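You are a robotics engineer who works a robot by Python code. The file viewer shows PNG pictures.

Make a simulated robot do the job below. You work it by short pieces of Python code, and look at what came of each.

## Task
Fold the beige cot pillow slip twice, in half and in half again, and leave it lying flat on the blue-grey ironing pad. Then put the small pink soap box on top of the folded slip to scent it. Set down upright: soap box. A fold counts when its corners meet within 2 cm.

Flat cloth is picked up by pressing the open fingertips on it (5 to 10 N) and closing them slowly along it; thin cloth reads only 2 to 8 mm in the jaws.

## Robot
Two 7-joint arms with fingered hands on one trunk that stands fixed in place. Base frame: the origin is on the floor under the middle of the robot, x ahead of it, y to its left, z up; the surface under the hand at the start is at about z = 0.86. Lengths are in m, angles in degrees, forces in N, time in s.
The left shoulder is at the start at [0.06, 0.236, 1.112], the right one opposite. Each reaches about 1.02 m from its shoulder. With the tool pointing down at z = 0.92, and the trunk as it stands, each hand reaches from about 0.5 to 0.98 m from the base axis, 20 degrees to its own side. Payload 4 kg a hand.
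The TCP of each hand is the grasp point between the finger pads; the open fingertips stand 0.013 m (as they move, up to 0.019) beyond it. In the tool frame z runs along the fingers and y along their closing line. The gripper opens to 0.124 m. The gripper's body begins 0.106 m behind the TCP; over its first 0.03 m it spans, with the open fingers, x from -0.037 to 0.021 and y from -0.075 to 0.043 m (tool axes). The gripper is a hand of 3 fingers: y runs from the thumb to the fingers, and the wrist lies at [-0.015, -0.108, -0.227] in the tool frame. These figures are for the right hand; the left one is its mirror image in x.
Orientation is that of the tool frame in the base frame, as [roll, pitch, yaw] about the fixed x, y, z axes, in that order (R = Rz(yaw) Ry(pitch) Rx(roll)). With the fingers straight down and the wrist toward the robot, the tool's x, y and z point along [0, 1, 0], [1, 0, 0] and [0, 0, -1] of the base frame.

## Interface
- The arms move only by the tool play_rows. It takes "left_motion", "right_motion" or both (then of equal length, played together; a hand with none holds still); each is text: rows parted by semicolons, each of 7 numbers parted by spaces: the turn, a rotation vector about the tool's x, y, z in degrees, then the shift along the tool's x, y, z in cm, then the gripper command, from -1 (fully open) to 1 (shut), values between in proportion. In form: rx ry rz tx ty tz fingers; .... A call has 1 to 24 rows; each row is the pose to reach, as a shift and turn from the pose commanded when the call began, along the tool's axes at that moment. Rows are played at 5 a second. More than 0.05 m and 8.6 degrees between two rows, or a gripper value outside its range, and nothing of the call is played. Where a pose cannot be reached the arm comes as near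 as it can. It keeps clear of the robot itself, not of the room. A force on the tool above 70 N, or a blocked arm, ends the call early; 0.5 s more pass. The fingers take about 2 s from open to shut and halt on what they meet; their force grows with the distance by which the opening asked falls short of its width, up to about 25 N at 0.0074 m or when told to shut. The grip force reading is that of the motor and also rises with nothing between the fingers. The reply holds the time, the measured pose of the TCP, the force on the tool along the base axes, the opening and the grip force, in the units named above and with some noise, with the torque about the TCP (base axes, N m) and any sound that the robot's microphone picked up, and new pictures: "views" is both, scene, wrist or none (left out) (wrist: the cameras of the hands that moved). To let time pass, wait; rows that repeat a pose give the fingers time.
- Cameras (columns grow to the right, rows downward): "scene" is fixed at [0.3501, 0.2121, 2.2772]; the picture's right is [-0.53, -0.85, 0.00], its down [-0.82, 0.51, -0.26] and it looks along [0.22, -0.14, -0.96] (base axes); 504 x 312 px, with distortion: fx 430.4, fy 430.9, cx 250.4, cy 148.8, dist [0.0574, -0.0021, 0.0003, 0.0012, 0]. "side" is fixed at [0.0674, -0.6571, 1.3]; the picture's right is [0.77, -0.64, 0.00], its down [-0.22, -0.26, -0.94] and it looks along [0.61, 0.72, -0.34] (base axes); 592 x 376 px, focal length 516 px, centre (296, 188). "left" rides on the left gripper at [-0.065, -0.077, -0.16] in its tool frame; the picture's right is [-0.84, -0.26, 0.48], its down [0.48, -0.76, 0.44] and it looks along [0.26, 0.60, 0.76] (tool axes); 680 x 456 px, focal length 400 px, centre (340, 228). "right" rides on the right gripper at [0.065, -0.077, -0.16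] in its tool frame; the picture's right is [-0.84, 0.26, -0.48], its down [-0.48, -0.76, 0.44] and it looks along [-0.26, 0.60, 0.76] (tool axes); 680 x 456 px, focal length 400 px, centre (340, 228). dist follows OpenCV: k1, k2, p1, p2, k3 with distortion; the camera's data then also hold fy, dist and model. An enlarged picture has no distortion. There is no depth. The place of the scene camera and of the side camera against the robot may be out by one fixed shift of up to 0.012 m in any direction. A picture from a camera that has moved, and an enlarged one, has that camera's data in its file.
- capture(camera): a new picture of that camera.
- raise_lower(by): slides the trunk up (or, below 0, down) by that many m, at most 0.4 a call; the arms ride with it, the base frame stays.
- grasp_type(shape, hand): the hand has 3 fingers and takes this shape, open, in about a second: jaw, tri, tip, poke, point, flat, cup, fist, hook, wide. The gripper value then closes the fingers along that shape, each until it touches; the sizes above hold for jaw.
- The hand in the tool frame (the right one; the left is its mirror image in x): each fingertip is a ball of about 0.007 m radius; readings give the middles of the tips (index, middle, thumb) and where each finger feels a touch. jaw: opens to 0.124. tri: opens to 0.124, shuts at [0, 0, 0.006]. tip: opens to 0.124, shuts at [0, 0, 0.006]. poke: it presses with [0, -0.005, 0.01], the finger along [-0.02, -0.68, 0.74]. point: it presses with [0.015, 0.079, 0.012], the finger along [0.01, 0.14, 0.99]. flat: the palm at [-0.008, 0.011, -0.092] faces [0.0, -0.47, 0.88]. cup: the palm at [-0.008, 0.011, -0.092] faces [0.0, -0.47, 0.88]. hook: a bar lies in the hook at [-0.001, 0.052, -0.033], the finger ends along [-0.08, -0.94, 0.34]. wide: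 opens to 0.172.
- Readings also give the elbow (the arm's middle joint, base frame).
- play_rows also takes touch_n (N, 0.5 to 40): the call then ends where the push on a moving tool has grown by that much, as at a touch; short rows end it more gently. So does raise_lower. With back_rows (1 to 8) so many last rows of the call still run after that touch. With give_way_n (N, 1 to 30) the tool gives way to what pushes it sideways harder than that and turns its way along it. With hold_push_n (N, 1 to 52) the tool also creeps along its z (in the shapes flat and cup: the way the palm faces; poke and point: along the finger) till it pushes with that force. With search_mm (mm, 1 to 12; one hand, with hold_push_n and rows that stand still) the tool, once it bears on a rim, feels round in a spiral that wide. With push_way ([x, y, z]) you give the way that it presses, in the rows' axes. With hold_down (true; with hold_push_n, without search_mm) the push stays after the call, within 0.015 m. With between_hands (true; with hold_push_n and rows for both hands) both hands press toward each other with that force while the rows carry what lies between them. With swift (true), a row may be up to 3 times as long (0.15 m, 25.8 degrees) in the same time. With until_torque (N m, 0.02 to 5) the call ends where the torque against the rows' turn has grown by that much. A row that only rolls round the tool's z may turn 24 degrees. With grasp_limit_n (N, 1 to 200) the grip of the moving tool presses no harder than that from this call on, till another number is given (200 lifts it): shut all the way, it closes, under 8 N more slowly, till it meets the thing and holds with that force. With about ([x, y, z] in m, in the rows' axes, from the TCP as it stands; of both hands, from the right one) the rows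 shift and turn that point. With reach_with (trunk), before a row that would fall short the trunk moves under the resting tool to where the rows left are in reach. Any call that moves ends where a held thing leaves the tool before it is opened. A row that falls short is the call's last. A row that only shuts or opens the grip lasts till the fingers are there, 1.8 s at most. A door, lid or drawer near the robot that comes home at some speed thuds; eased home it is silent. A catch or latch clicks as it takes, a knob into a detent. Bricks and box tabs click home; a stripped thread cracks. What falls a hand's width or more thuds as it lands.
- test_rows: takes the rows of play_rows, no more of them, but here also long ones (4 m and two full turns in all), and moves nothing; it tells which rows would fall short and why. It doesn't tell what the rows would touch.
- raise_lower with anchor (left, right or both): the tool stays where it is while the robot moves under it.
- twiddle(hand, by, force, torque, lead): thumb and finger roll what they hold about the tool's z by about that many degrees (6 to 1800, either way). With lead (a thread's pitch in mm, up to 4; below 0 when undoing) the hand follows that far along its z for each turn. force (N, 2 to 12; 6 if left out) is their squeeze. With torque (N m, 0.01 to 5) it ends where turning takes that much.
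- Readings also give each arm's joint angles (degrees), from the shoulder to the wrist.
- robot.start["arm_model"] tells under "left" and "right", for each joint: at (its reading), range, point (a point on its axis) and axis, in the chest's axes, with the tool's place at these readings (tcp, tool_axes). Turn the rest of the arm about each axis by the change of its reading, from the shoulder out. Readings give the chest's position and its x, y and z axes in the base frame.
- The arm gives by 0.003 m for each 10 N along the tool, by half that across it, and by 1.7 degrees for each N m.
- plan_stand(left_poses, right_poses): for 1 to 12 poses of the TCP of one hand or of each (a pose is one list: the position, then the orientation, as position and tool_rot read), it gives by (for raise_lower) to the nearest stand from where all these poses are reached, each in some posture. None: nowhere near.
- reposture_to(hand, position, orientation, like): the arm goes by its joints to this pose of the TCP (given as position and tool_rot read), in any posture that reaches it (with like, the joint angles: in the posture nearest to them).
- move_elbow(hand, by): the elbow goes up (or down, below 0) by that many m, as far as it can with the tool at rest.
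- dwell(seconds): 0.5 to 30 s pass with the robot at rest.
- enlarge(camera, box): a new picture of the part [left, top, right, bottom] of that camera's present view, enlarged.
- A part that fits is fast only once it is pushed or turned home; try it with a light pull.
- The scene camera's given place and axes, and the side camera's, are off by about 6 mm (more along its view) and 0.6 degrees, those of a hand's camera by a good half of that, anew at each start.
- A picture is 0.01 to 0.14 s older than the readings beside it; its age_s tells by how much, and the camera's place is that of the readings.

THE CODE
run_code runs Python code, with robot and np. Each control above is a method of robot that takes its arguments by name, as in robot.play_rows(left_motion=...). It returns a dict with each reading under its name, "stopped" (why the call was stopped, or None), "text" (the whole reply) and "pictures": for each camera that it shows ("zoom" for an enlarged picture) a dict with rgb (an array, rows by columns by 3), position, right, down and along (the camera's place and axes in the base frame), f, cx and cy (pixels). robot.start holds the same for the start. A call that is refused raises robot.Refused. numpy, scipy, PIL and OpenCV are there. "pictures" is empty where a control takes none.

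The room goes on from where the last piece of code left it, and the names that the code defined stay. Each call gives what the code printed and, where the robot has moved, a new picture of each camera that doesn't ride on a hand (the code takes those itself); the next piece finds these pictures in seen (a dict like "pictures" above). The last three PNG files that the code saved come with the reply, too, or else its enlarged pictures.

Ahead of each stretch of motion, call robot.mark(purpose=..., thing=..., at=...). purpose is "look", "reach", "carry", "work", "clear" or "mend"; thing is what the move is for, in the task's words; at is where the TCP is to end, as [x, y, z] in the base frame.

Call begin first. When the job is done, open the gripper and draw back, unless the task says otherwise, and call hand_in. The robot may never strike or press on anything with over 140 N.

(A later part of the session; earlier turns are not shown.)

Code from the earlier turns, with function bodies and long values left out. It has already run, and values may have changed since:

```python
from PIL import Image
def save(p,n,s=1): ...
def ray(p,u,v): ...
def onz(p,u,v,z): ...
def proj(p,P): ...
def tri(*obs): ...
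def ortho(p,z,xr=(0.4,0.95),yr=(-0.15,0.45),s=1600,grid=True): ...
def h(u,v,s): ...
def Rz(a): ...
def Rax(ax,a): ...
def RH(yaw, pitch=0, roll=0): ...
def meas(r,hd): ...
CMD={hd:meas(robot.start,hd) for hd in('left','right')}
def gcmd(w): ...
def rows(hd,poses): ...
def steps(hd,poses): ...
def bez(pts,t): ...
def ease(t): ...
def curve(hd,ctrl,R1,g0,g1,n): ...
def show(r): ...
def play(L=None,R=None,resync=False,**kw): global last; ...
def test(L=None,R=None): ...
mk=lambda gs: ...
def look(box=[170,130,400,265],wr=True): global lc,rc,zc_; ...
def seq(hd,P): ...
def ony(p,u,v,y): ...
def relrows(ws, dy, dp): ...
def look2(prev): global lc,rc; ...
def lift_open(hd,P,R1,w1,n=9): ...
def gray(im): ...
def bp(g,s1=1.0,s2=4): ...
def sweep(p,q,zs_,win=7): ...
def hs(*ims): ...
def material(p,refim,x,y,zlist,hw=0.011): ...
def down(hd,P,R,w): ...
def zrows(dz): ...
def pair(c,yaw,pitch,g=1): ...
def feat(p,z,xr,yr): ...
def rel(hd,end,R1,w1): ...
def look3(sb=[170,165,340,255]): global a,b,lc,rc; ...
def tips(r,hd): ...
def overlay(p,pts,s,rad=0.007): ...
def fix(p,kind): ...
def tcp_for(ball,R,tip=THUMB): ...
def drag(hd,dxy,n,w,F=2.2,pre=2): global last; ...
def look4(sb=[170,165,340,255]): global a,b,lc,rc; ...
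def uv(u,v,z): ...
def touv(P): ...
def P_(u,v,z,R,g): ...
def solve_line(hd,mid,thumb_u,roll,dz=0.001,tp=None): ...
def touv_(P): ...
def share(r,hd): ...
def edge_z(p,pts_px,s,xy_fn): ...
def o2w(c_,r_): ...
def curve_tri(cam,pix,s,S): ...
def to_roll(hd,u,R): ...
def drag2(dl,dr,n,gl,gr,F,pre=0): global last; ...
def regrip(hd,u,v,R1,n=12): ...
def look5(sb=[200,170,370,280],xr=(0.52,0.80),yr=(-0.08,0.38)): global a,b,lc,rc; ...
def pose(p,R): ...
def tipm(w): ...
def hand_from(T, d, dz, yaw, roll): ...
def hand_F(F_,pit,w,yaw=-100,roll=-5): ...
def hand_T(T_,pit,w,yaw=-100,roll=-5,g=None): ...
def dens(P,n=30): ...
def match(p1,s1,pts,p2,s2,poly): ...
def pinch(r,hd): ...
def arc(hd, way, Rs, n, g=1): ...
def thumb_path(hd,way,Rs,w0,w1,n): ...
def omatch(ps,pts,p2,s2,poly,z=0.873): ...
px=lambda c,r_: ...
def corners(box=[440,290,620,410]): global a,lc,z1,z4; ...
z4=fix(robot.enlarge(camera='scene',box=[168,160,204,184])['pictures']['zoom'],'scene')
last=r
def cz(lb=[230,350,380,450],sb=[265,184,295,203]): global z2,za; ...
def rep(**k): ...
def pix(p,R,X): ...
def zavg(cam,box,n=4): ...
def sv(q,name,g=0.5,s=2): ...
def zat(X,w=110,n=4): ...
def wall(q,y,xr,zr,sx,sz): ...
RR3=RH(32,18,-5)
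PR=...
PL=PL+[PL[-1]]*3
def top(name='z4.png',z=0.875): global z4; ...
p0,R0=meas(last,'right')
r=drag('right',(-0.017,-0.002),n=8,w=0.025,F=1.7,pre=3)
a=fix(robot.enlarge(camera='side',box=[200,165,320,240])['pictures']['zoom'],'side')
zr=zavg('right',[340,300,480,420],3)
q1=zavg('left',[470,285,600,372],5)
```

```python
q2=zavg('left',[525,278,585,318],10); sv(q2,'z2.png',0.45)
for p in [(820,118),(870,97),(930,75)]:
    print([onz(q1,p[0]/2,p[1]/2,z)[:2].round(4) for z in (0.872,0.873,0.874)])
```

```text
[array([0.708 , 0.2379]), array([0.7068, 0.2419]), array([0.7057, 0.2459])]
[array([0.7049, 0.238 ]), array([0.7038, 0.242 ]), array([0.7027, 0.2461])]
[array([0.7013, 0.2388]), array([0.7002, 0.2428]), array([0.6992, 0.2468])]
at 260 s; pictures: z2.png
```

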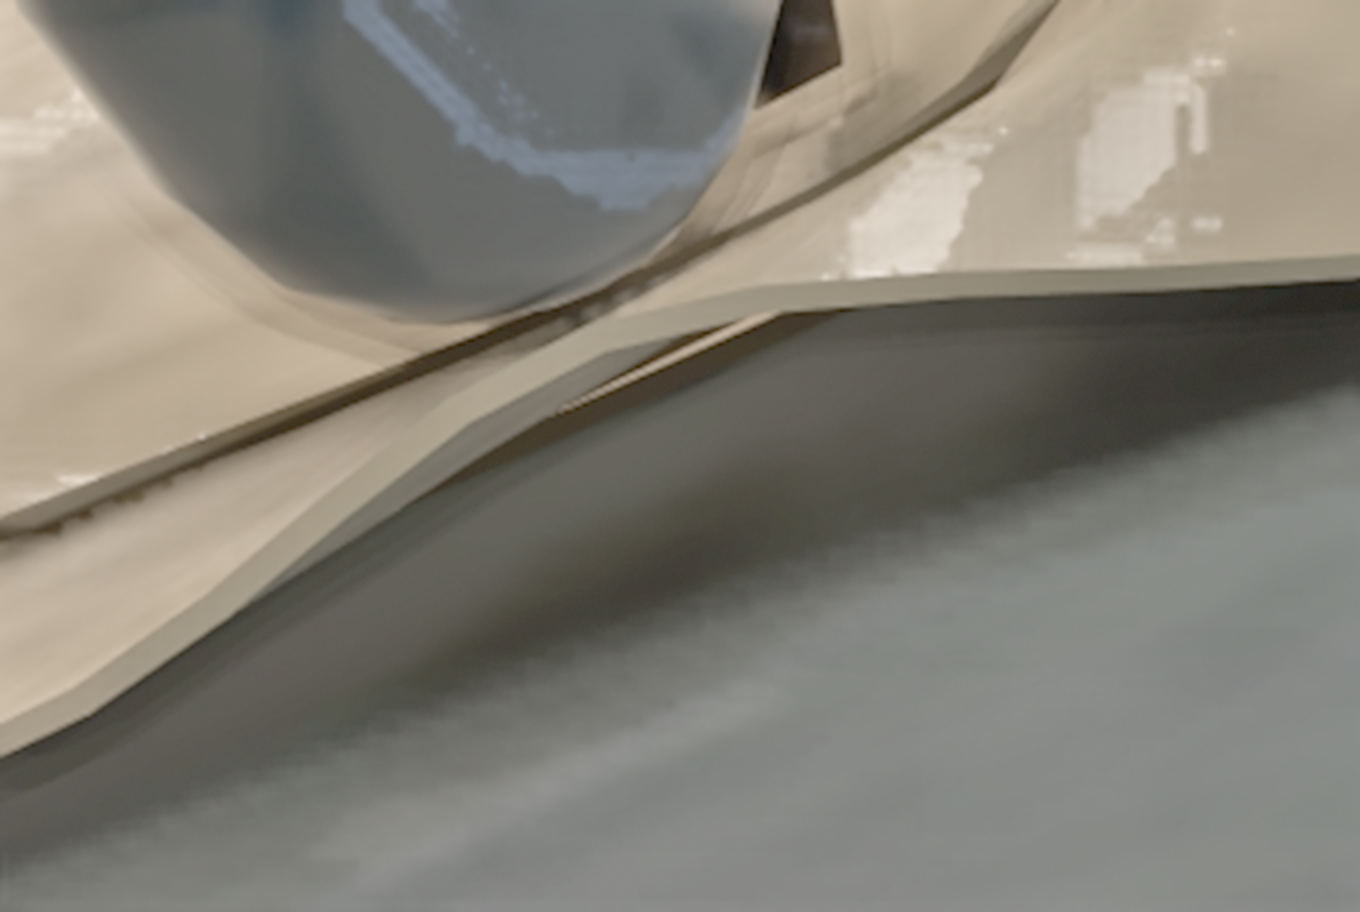

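```python
robot.mark(purpose='work',thing='beige cot pillow slip',at=[0.78,0.254,0.897])
CMD['right']=meas(last,'right')
PR=thumb_path('right',[(0.709,0.243,0.898),(0.756,0.244,0.898),(0.765,0.2435,0.8855)],[RR3]*3,0.025,0.025,9)
test(R=PR)
r=play(R=PR); print(tips(r,'right').round(4))
def look3():
    global q1,zr,a
    q1=zavg('left',[400,240,640,400],2); sv(q1,'z1.png',0.7)
    zr=zavg('right',[220,270,500,456],2); sv(zr,'zr.png',0.8)
    a=fix(robot.enlarge(camera='side',box=[200,165,320,240])['pictures']['zoom'],'side'); save(a,'a.png',2)
look3()
```

```text
R steps [0.021 0.049]
every row is in reach
right fingertips at the last pose, as now bent (base frame): [[0.791, 0.27, 0.899], [0.801, 0.256, 0.901], [0.765, 0.243, 0.885]]
t 262.9 stopped None
left position=[0.7582, 0.3549, 0.9268] tool_rot=[120.0, -3.9, 20.2] contact_force=[-0.9, 0.9, -0.8] torque=[0.02, 0.0, 0.05] width=0.0075 grasp_force=0.0 elbow=[0.3999, 0.4443, 1.1467] joint angles=[27.4, 69.6, -12.2, 47.8, -96.0, -99.9, 49.2] fingertips=[[-0.0082, 0.0107, 0.0053], [0.0084, 0.0112, 0.0056], [0.0001, -0.011, 0.0065]]
right position=[0.7776, 0.2517, 0.8978] tool_rot=[161.9, 5.0, 121.9] contact_force=[-0.9, -0.6, 0.5] torque=[-0.03, -0.03, -0.01] width=0.0256 grasp_force=0.1 elbow=[0.4202, -0.1137, 1.2354] joint angles=[-21.6, 74.3, 20.8, 64.4, -111.1, 25.2, 76.8] fingertips=[[0.0083, 0.0191, 0.0052], [-0.0094, 0.0199, 0.0051], [-0.001, -0.0212, 0.0073]]
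{"right joints allow a turn about the tool's z of": [70.0, -10.0]}
[[0.79   0.2692 0.8981]
 [0.7999 0.2547 0.8999]
 [0.7636 0.2404 0.8844]]
at 263 s; pictures: scene, side, z1.png, zr.png, a.png
```

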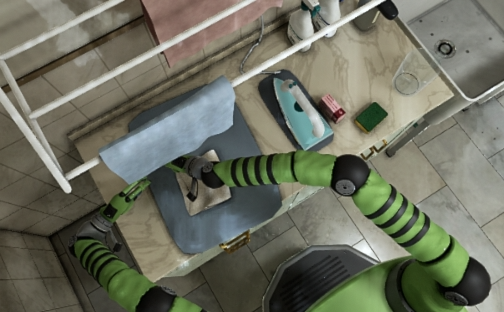

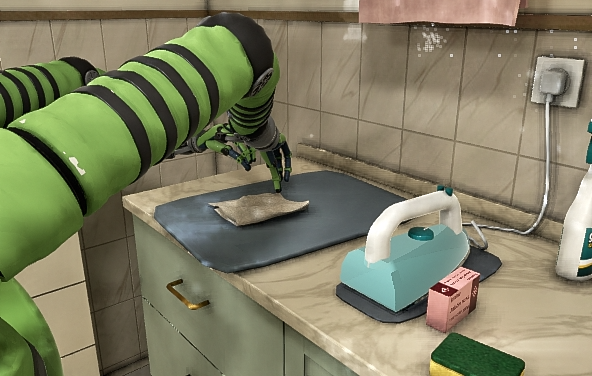

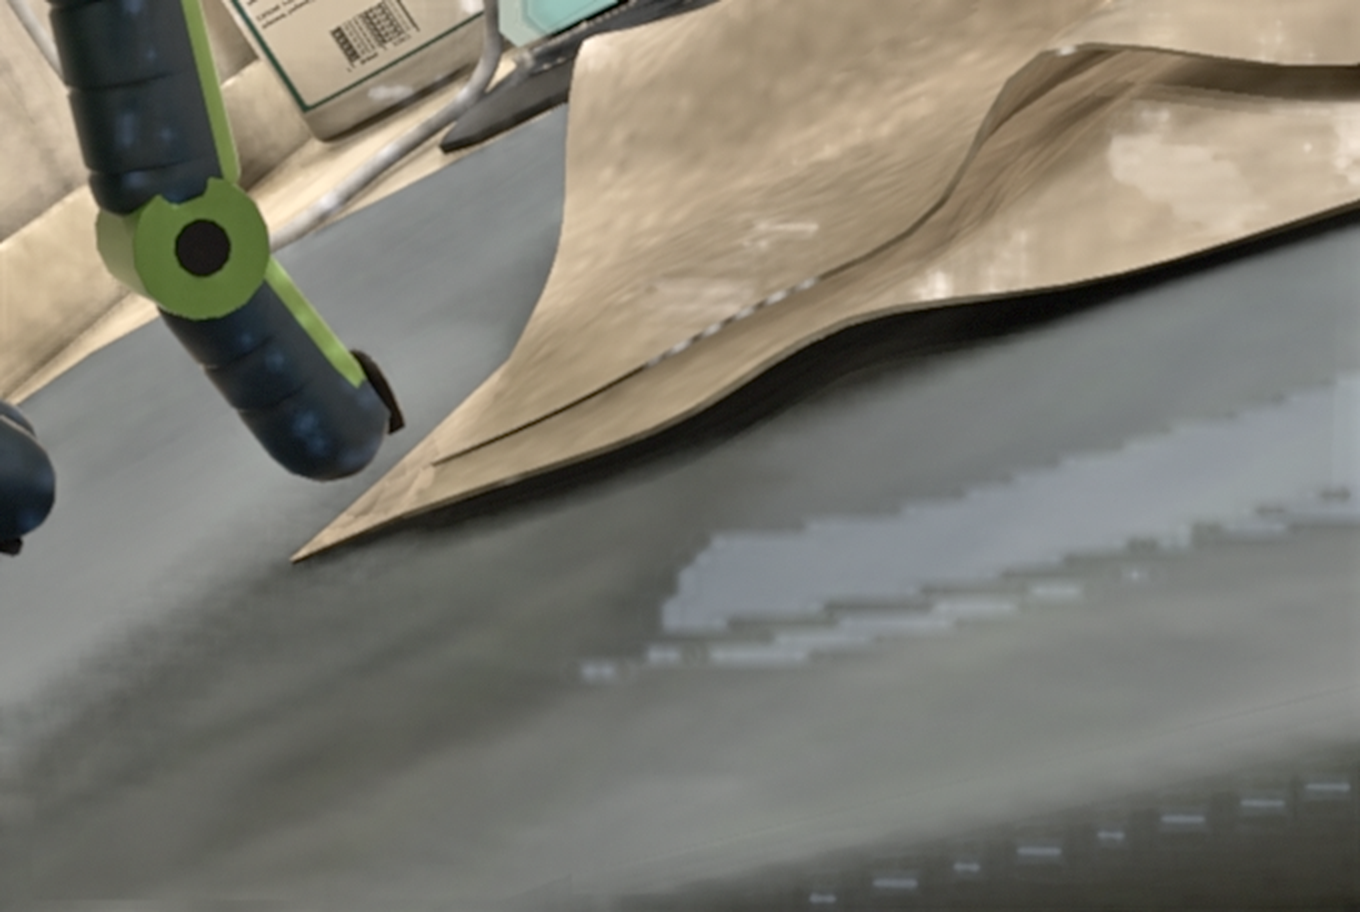

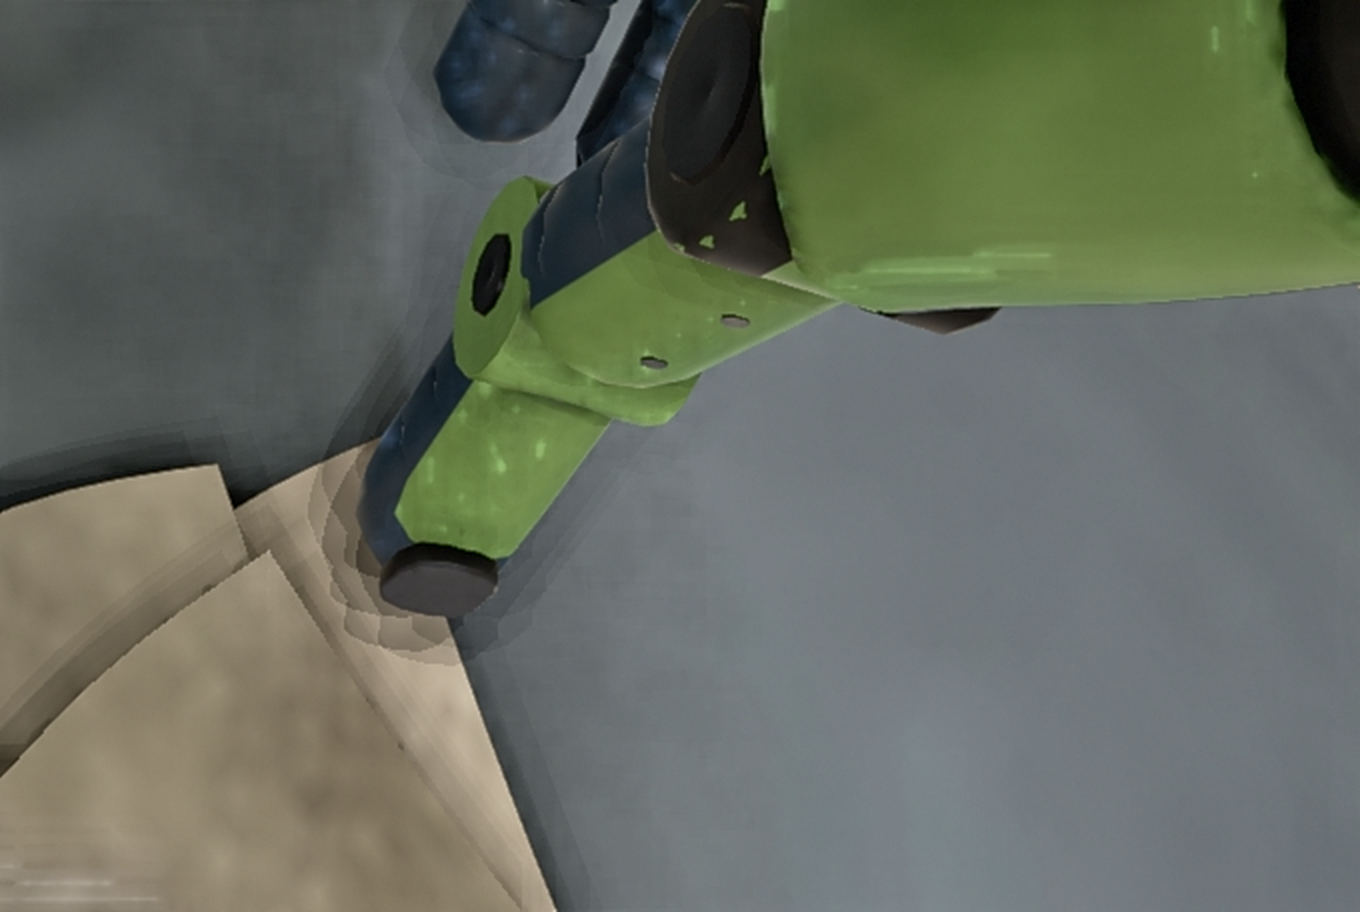

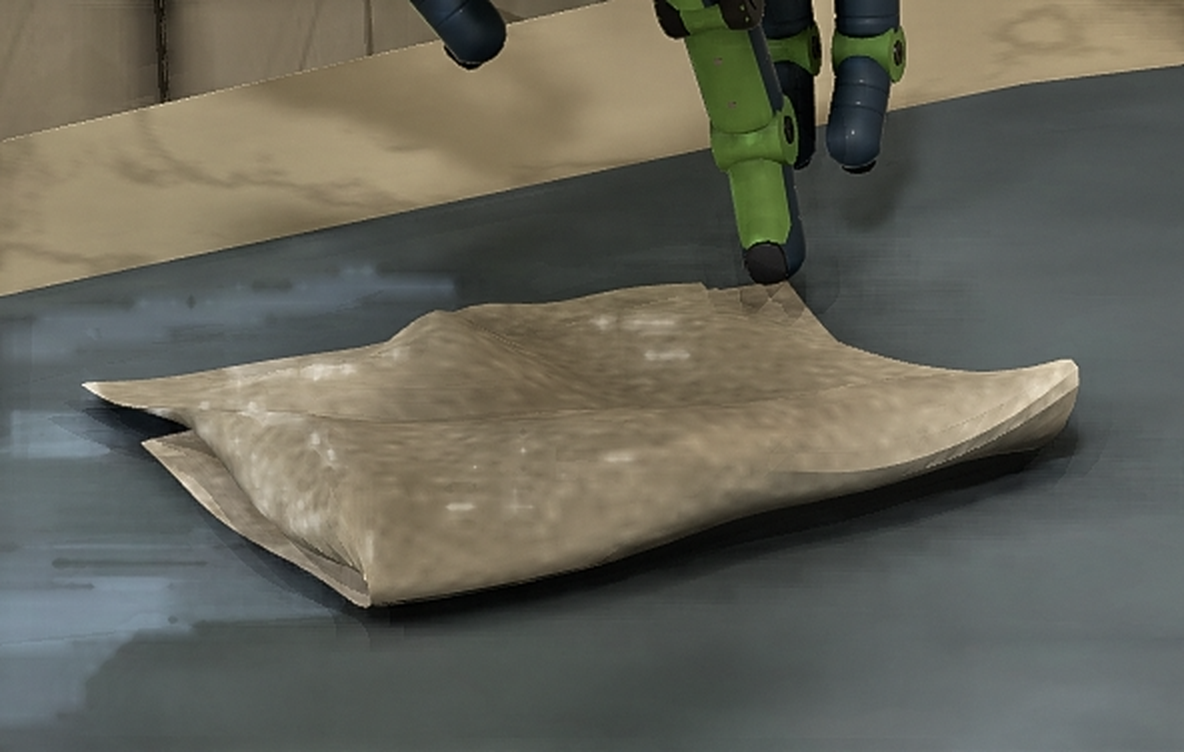

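```python
p0,R0=meas(last,'right'); CMD['right']=(p0,R0)
r=play(R=[(p0+np.array([0.003,0.003,-0.002]),R0,gcmd(0.025))]); print(tips(r,'right').round(4))
r=drag('right',(-0.020,-0.001),n=9,w=0.025,F=1.7,pre=4)
look3()
```

```text
t 263.5 stopped None
left position=[0.7582, 0.355, 0.9267] tool_rot=[119.9, -3.9, 20.2] contact_force=[0.5, -0.5, 0.2] torque=[-0.01, 0.0, 0.02] width=0.0075 grasp_force=0.1 elbow=[0.3999, 0.4443, 1.1467] joint angles=[27.4, 69.6, -12.2, 47.8, -96.0, -99.9, 49.2] fingertips=[[-0.0082, 0.0107, 0.0053], [0.0084, 0.0112, 0.0056], [0.0001, -0.011, 0.0065]]
right position=[0.781, 0.2555, 0.899] tool_rot=[161.9, 5.0, 121.9] contact_force=[0.1, 0.6, 0.1] torque=[0.0, 0.01, 0.0] width=0.0256 grasp_force=0.1 elbow=[0.4228, -0.1081, 1.2297] joint angles=[-21.9, 75.0, 20.8, 63.2, -110.0, 25.1, 75.6] fingertips=[[0.0083, 0.0191, 0.0052], [-0.0094, 0.0199, 0.0051], [-0.001, -0.0212, 0.0073]]
{"right joints allow a turn about the tool's z of": [70.0, -10.0]}
[[0.7934 0.273  0.8993]
 [0.8033 0.2585 0.9011]
 [0.767  0.2442 0.8856]]
t 266.6 stopped None
left position=[0.7581, 0.3549, 0.9267] tool_rot=[119.9, -3.9, 20.2] contact_force=[0.4, 0.6, 0.4] torque=[-0.02, -0.01, -0.01] width=0.0075 grasp_force=0.1 elbow=[0.3999, 0.4443, 1.1467] joint angles=[27.4, 69.6, -12.2, 47.8, -96.0, -99.9, 49.3] fingertips=[[-0.0082, 0.0107, 0.0053], [0.0084, 0.0112, 0.0056], [0.0001, -0.011, 0.0065]]
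right position=[0.7609, 0.2541, 0.8943] tool_rot=[161.9, 4.8, 121.8] contact_force=[0.9, 1.3, 1.0] torque=[-0.02, -0.01, 0.01] width=0.0257 grasp_force=0.1 elbow=[0.4183, -0.115, 1.2406] joint angles=[-21.6, 73.2, 21.2, 68.6, -116.4, 26.9, 82.9] fingertips=[[0.0083, 0.0191, 0.0052], [-0.0094, 0.0199, 0.0051], [0.0001, -0.0211, 0.0087]]
{"right joints allow a turn about the tool's z of": [80.0, -10.0]}
[[0.7733 0.2716 0.8946]
 [0.7832 0.257  0.8964]
 [0.7468 0.244  0.8795]]
at 267 s; pictures: scene, side, z1.png, zr.png, a.png
```

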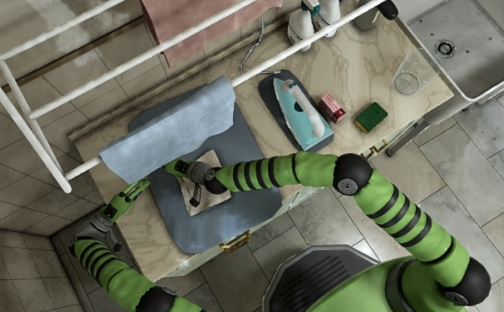

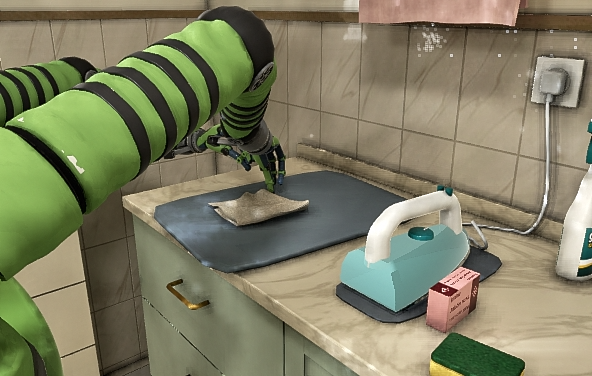

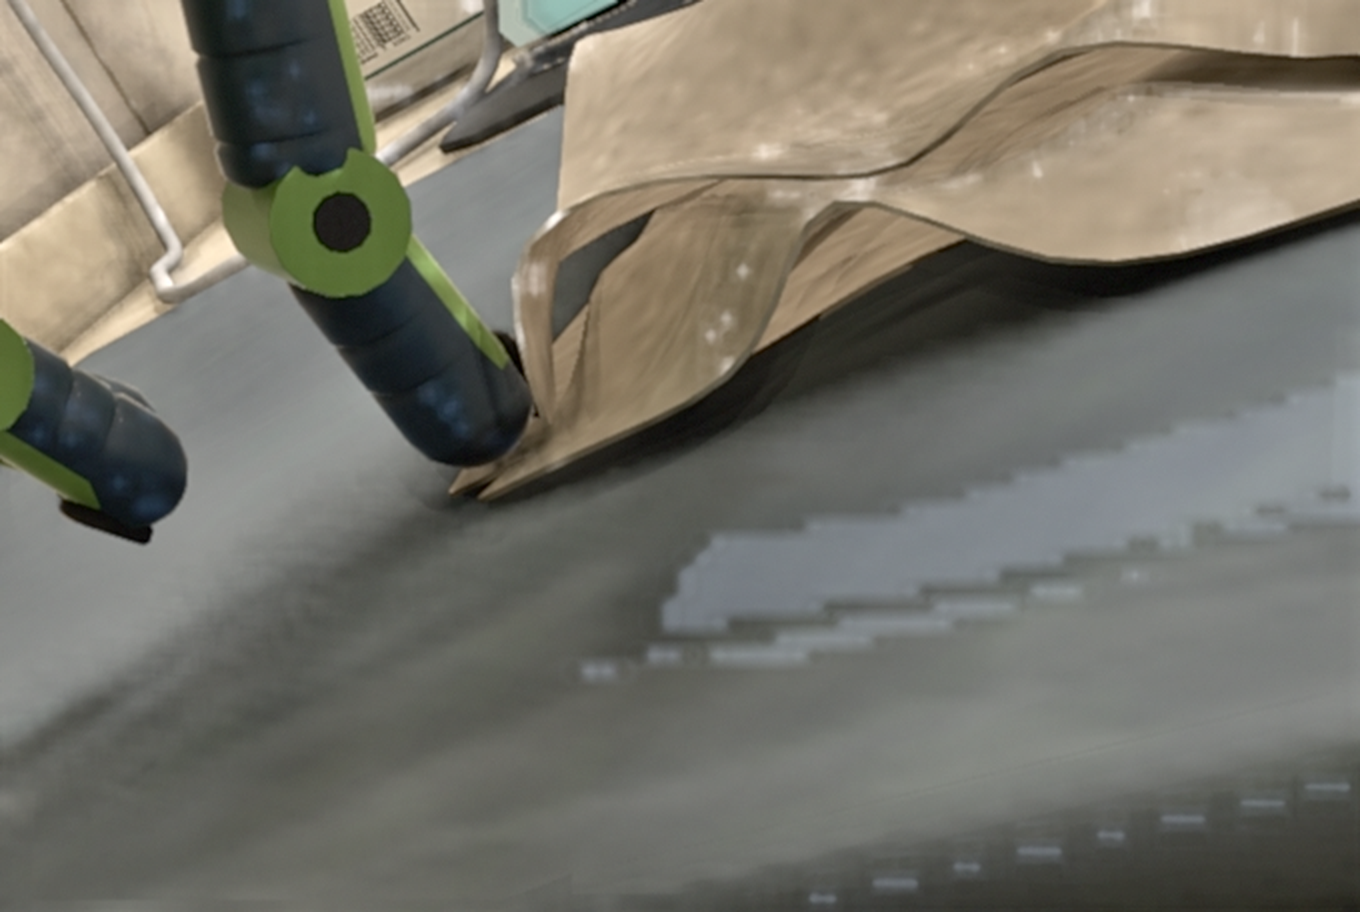

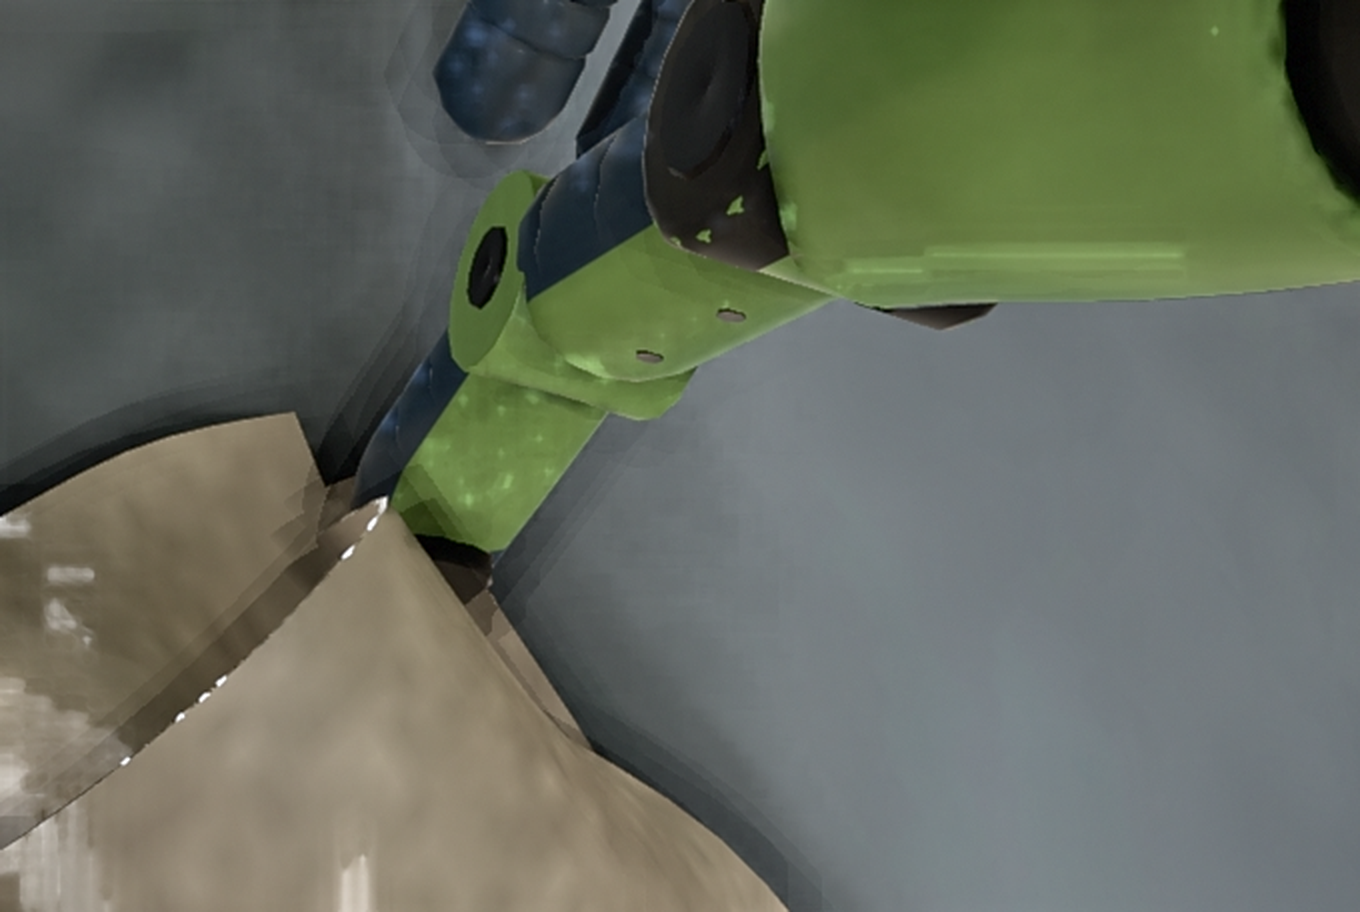

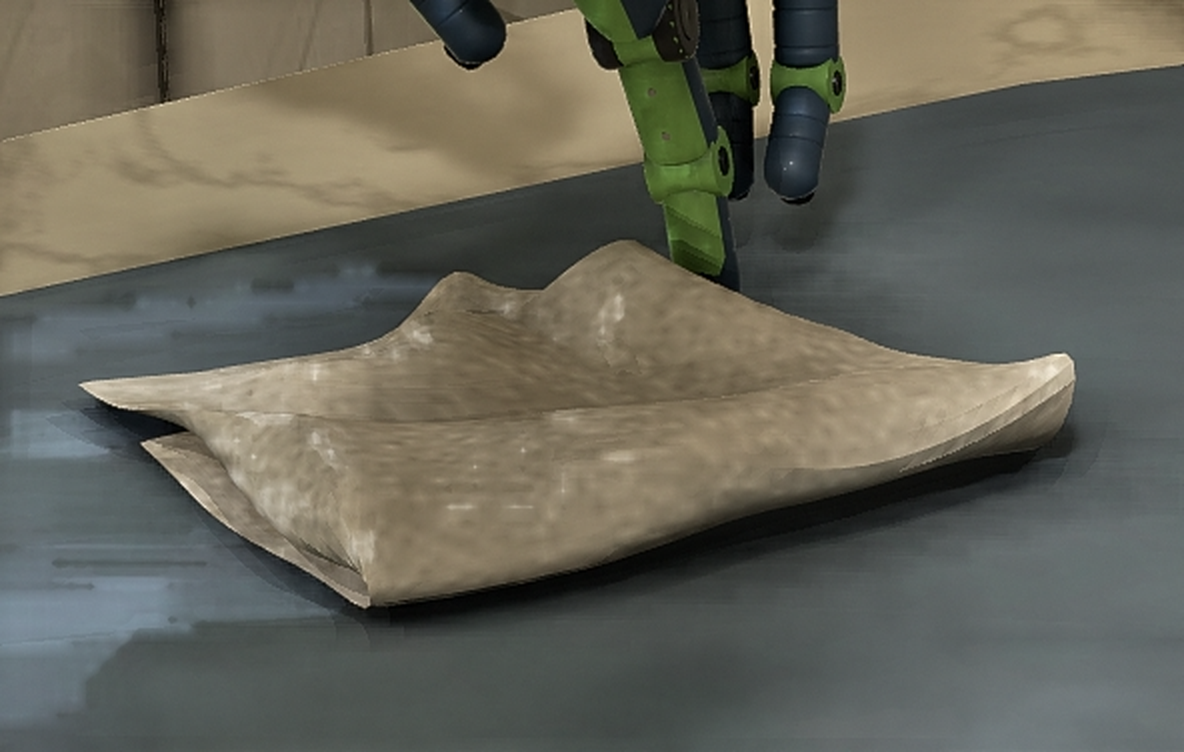

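```python
import inspect
look3()
```

```text
at 267 s; pictures: z1.png, zr.png, a.png
```

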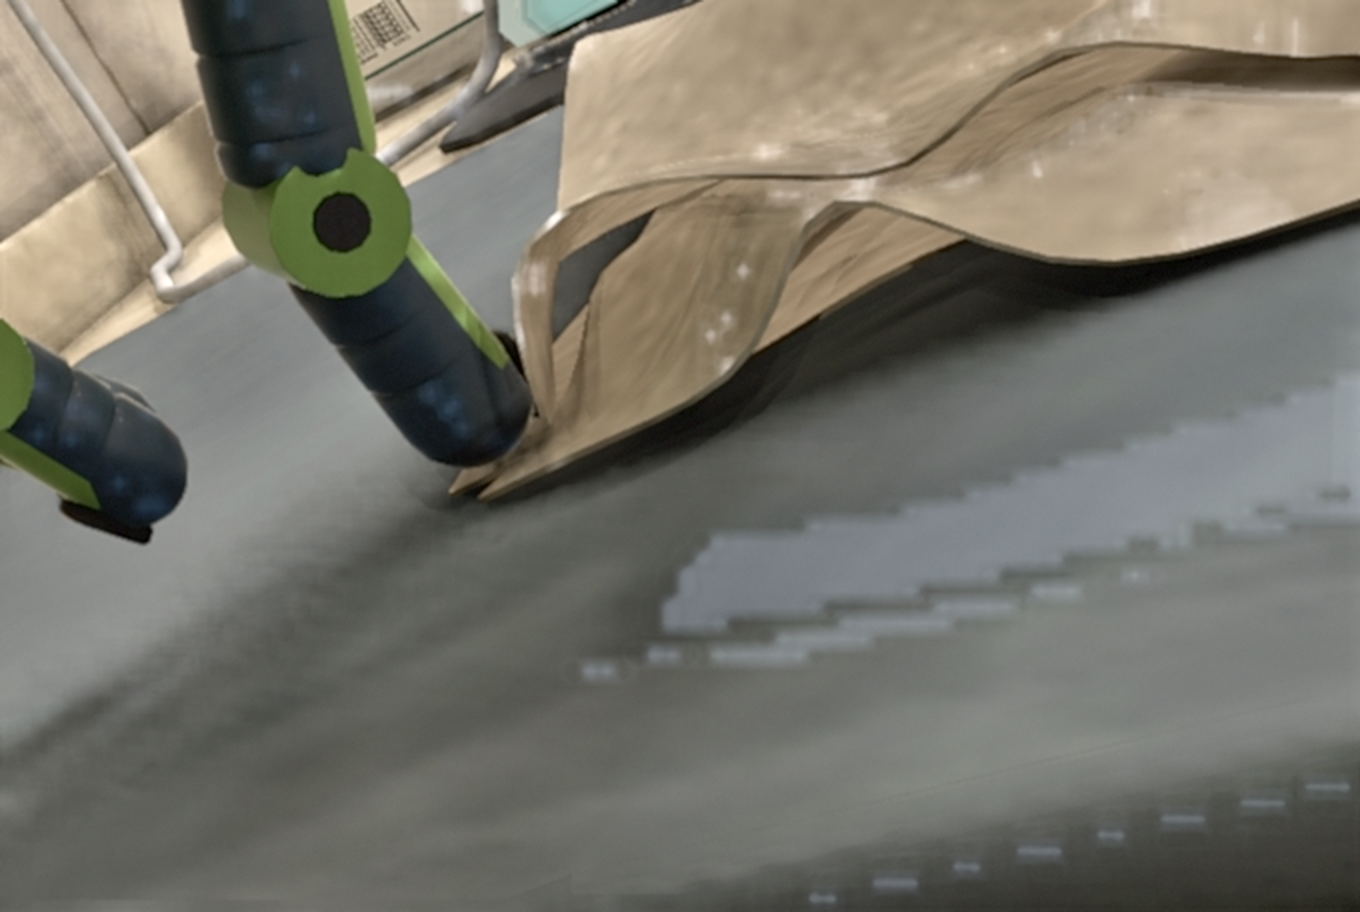

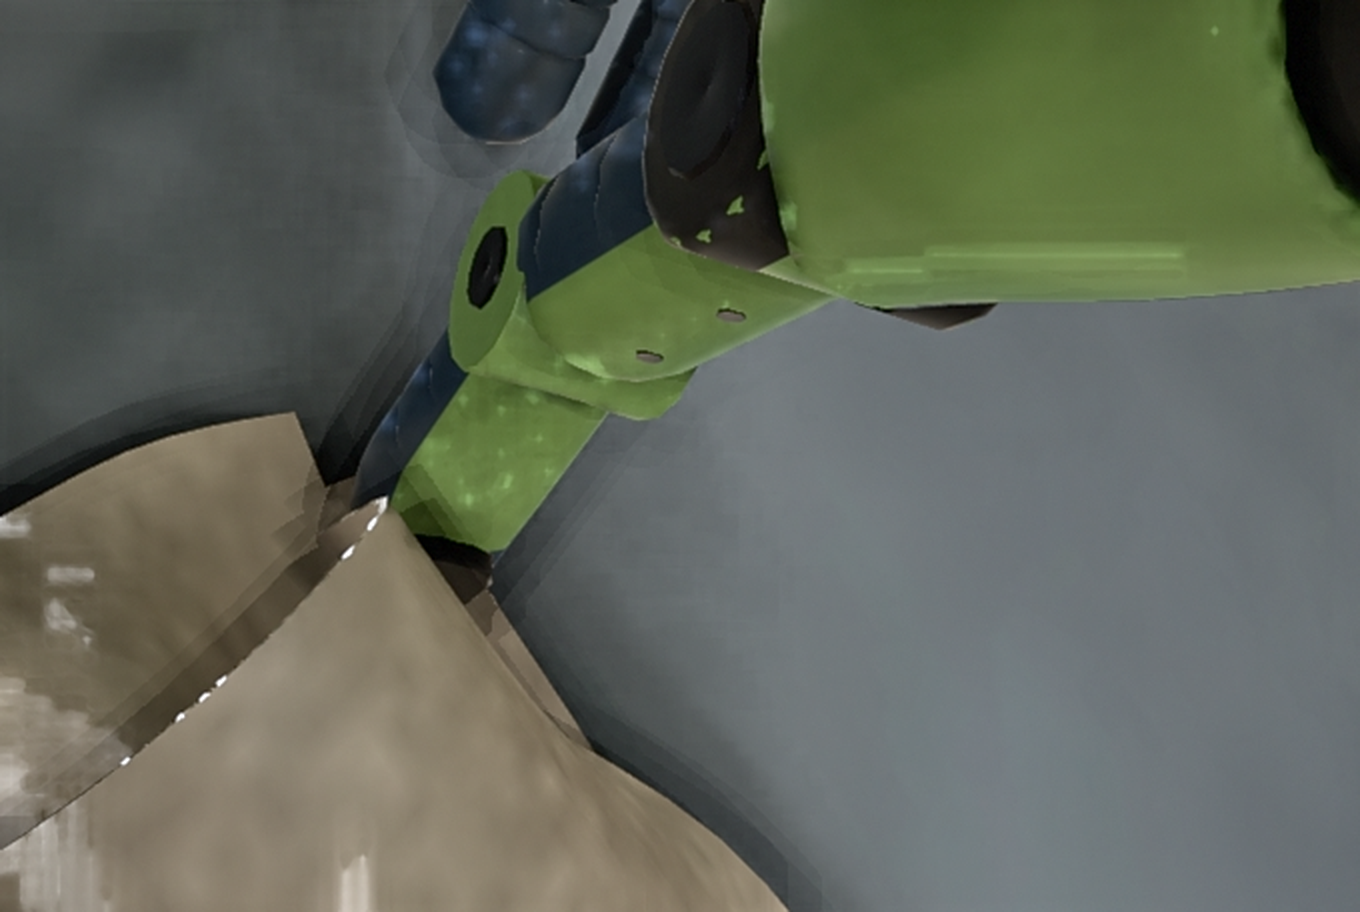

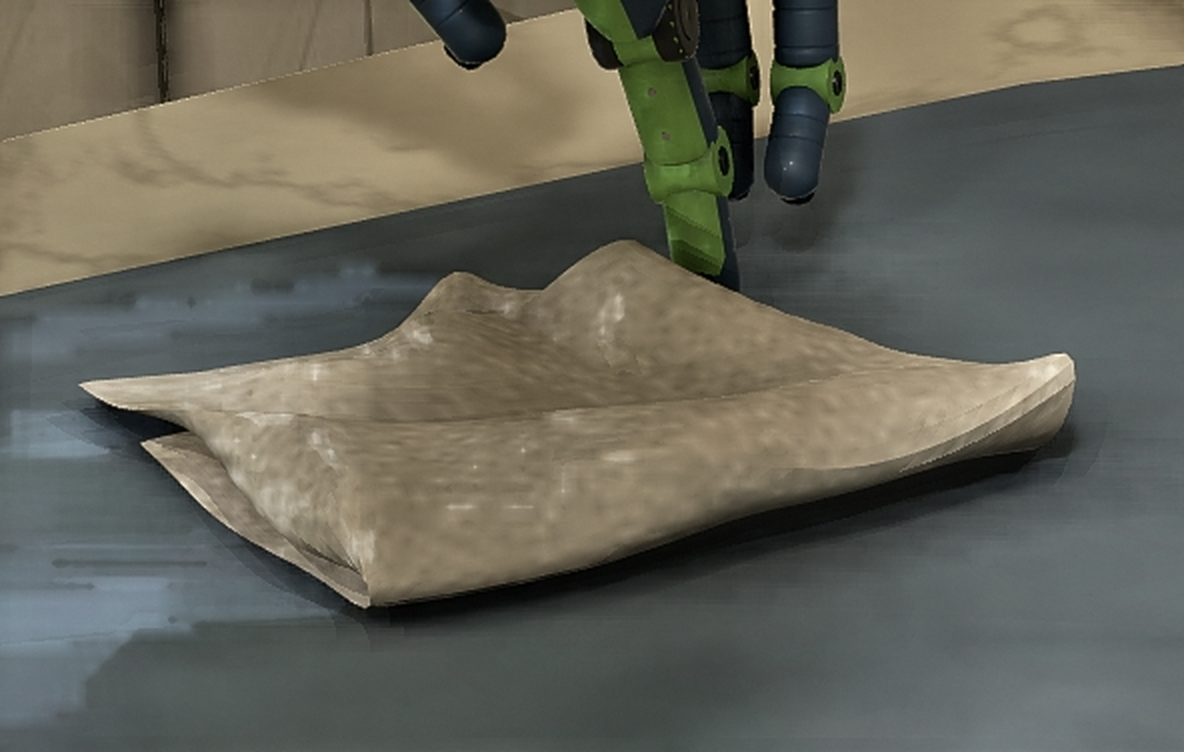

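```python
for nm,(u,v) in dict(e1=(755,353),e2=(860,293),e3=(965,242),TL=(450,492),TR=(480,498),BRtip=(548,425)).items():
    print(nm,[onz(q1,u/2,v/2,z).round(4) for z in (0.8715,0.873,0.875)])
for nm,(u,v) in dict(f1=(493,592),f2=(593,748),TR=(296,412),x1=(327,487),x2=(355,477)).items():
    print(nm,[onz(zr,u/2,v/2,z).round(4) for z in (0.873,0.876)])
print(tips(last,'right').round(4))
q2=zavg('left',[465,270,555,335],6); sv(q2,'z1.png',0.7)
zr2=zavg('right',[265,340,365,440],6); sv(zr2,'zr.png',0.7)
top()
```

```text
e1 [array([0.7188, 0.2338, 0.8715]), array([0.7169, 0.2399, 0.873 ]), array([0.7143, 0.2481, 0.875 ])]
e2 [array([0.7073, 0.228 , 0.8715]), array([0.7056, 0.2343, 0.873 ]), array([0.7034, 0.2426, 0.875 ])]
e3 [array([0.6956, 0.226 , 0.8715]), array([0.6942, 0.2323, 0.873 ]), array([0.6923, 0.2407, 0.875 ])]
TL [array([0.7577, 0.2368, 0.8715]), array([0.7548, 0.2428, 0.873 ]), array([0.751 , 0.2509, 0.875 ])]
TR [array([0.7512, 0.2446, 0.8715]), array([0.7485, 0.2505, 0.873 ]), array([0.7449, 0.2583, 0.875 ])]
BRtip [array([0.7471, 0.2261, 0.8715]), array([0.7445, 0.2324, 0.873 ]), array([0.741 , 0.2408, 0.875 ])]
f1 [array([0.7501, 0.2322, 0.873 ]), array([0.7473, 0.2326, 0.876 ])]
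f2 [array([0.7487, 0.216 , 0.873 ]), array([0.7459, 0.2168, 0.876 ])]
TR [array([0.7437, 0.2564, 0.873 ]), array([0.7411, 0.2564, 0.876 ])]
x1 [array([0.7415, 0.2494, 0.873 ]), array([0.7389, 0.2495, 0.876 ])]
x2 [array([0.7448, 0.2484, 0.873 ]), array([0.7422, 0.2485, 0.876 ])]
[[0.7733 0.2716 0.8946]
 [0.7832 0.257  0.8964]
 [0.7468 0.244  0.8795]]
at 267 s; pictures: z1.png, zr.png, z4.png
```

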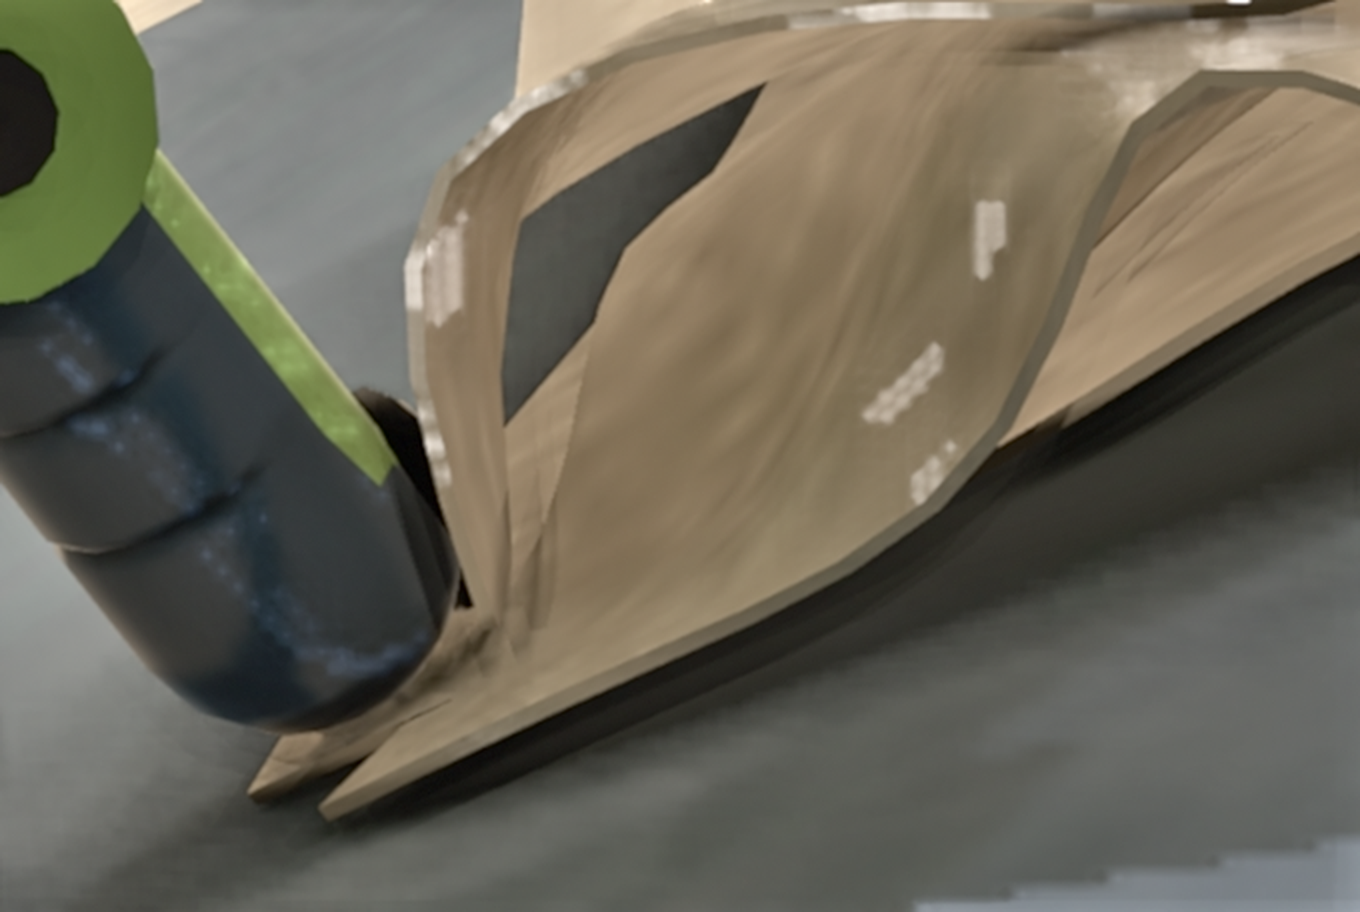

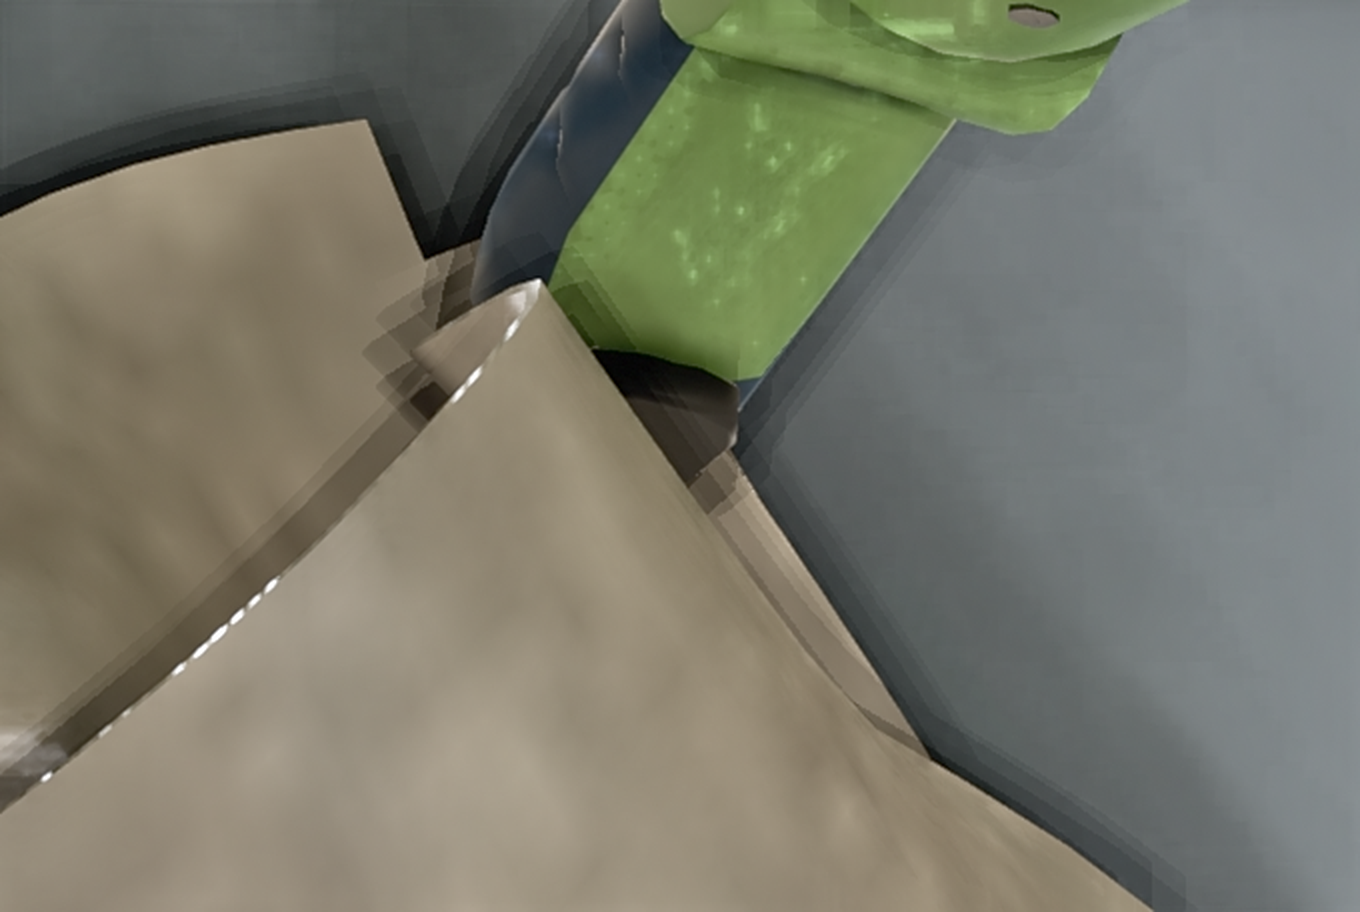

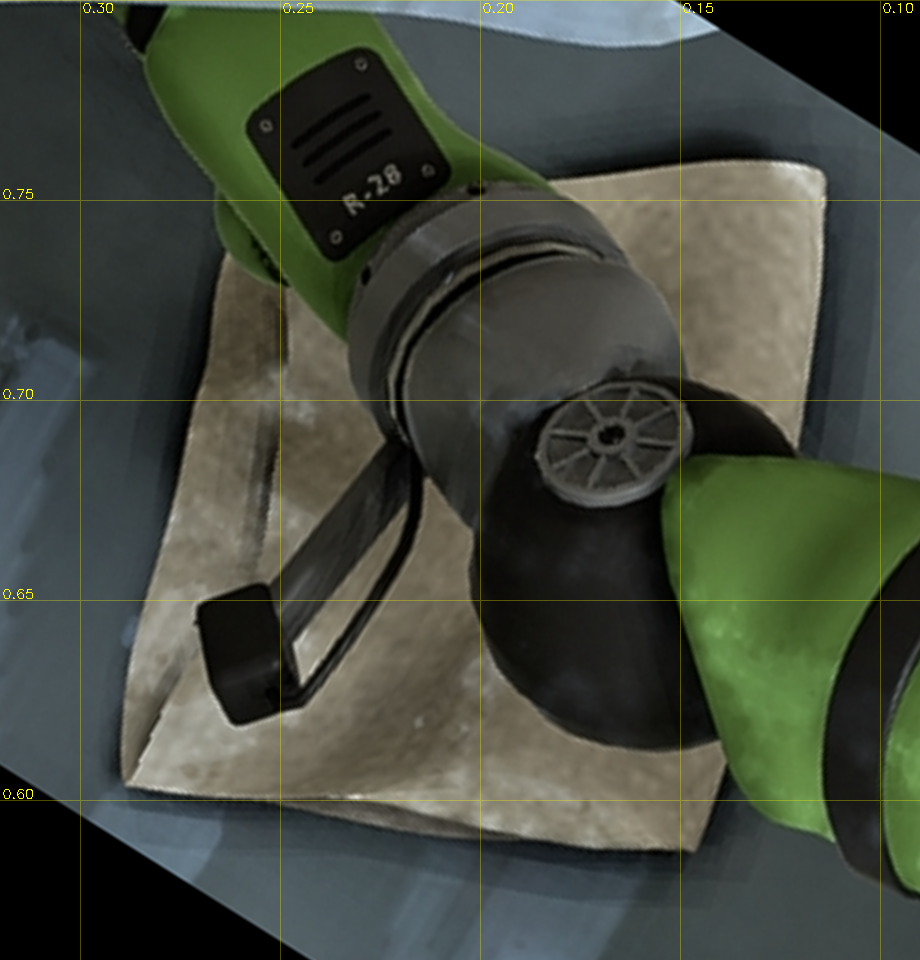

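```python
for nm,(u,v) in dict(TL=(250,793),tl2=(285,735),tl3=(505,425),tl4=(595,320),tle=(370,757),TR=(322,810),le1=(1000,440),le2=(1360,250),fl1=(1095,245),fl2=(1280,90)).items():
    print(nm,[onz(q2,u/2,v/2,z).round(4) for z in (0.873,0.874,0.875)])
print('TR',tri((q2,322/2,808/2),(zr2,368/2,120/2)))
for nm,(u,v) in dict(CL=(140,442),CR=(80,384),V=(368,604)).items():
    print(nm,[onz(a,u/2,v/2,z).round(4) for z in (0.872,0.875,0.88)])
q3=zavg('left',[560,215,680,315],6); sv(q3,'z1.png',0.7)
lc=fix(robot.capture(camera='left')['pictures']['left'],'left'); sv(lc,'lc.png',0.7)
a2=zavg('side',[203,192,251,228],4); sv(a2,'a.png',0.8)
```

```text
TL [array([0.7548, 0.2431, 0.873 ]), array([0.7529, 0.2471, 0.874 ]), array([0.751 , 0.2512, 0.875 ])]
tl2 [array([0.7551, 0.2357, 0.873 ]), array([0.7532, 0.2399, 0.874 ]), array([0.7513, 0.244 , 0.875 ])]
tl3 [array([0.7539, 0.193 , 0.873 ]), array([0.752 , 0.1978, 0.874 ]), array([0.7501, 0.2026, 0.875 ])]
tl4 [array([0.7519, 0.1778, 0.873 ]), array([0.7501, 0.1828, 0.874 ]), array([0.7482, 0.1879, 0.875 ])]
tle [array([0.7475, 0.2457, 0.873 ]), array([0.7457, 0.2497, 0.874 ]), array([0.744 , 0.2537, 0.875 ])]
TR [array([0.7486, 0.2509, 0.873 ]), array([0.7468, 0.2548, 0.874 ]), array([0.745 , 0.2587, 0.875 ])]
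le1 [array([0.7174, 0.2384, 0.873 ]), array([0.7161, 0.2425, 0.874 ]), array([0.7148, 0.2466, 0.875 ])]
le2 [array([0.7015, 0.2331, 0.873 ]), array([0.7004, 0.2373, 0.874 ]), array([0.6994, 0.2415, 0.875 ])]
fl1 [array([0.7169, 0.2116, 0.873 ]), array([0.7156, 0.2161, 0.874 ]), array([0.7143, 0.2206, 0.875 ])]
fl2 [array([0.7093, 0.1975, 0.873 ]), array([0.7081, 0.2022, 0.874 ]), array([0.7069, 0.207 , 0.875 ])]
TR (array([0.74475003, 0.25669233, 0.8737271 ]), [0.0014, 0.0014])
CL [array([0.6023, 0.26  , 0.872 ]), array([0.5985, 0.2536, 0.875 ]), array([0.5922, 0.2428, 0.88  ])]
CR [array([0.6104, 0.2991, 0.872 ]), array([0.6066, 0.2924, 0.875 ]), array([0.6002, 0.2811, 0.88  ])]
V [array([0.5914, 0.1538, 0.872 ]), array([0.5877, 0.1481, 0.875 ]), array([0.5815, 0.1385, 0.88  ])]
at 267 s; pictures: z1.png, lc.png, a.png
```

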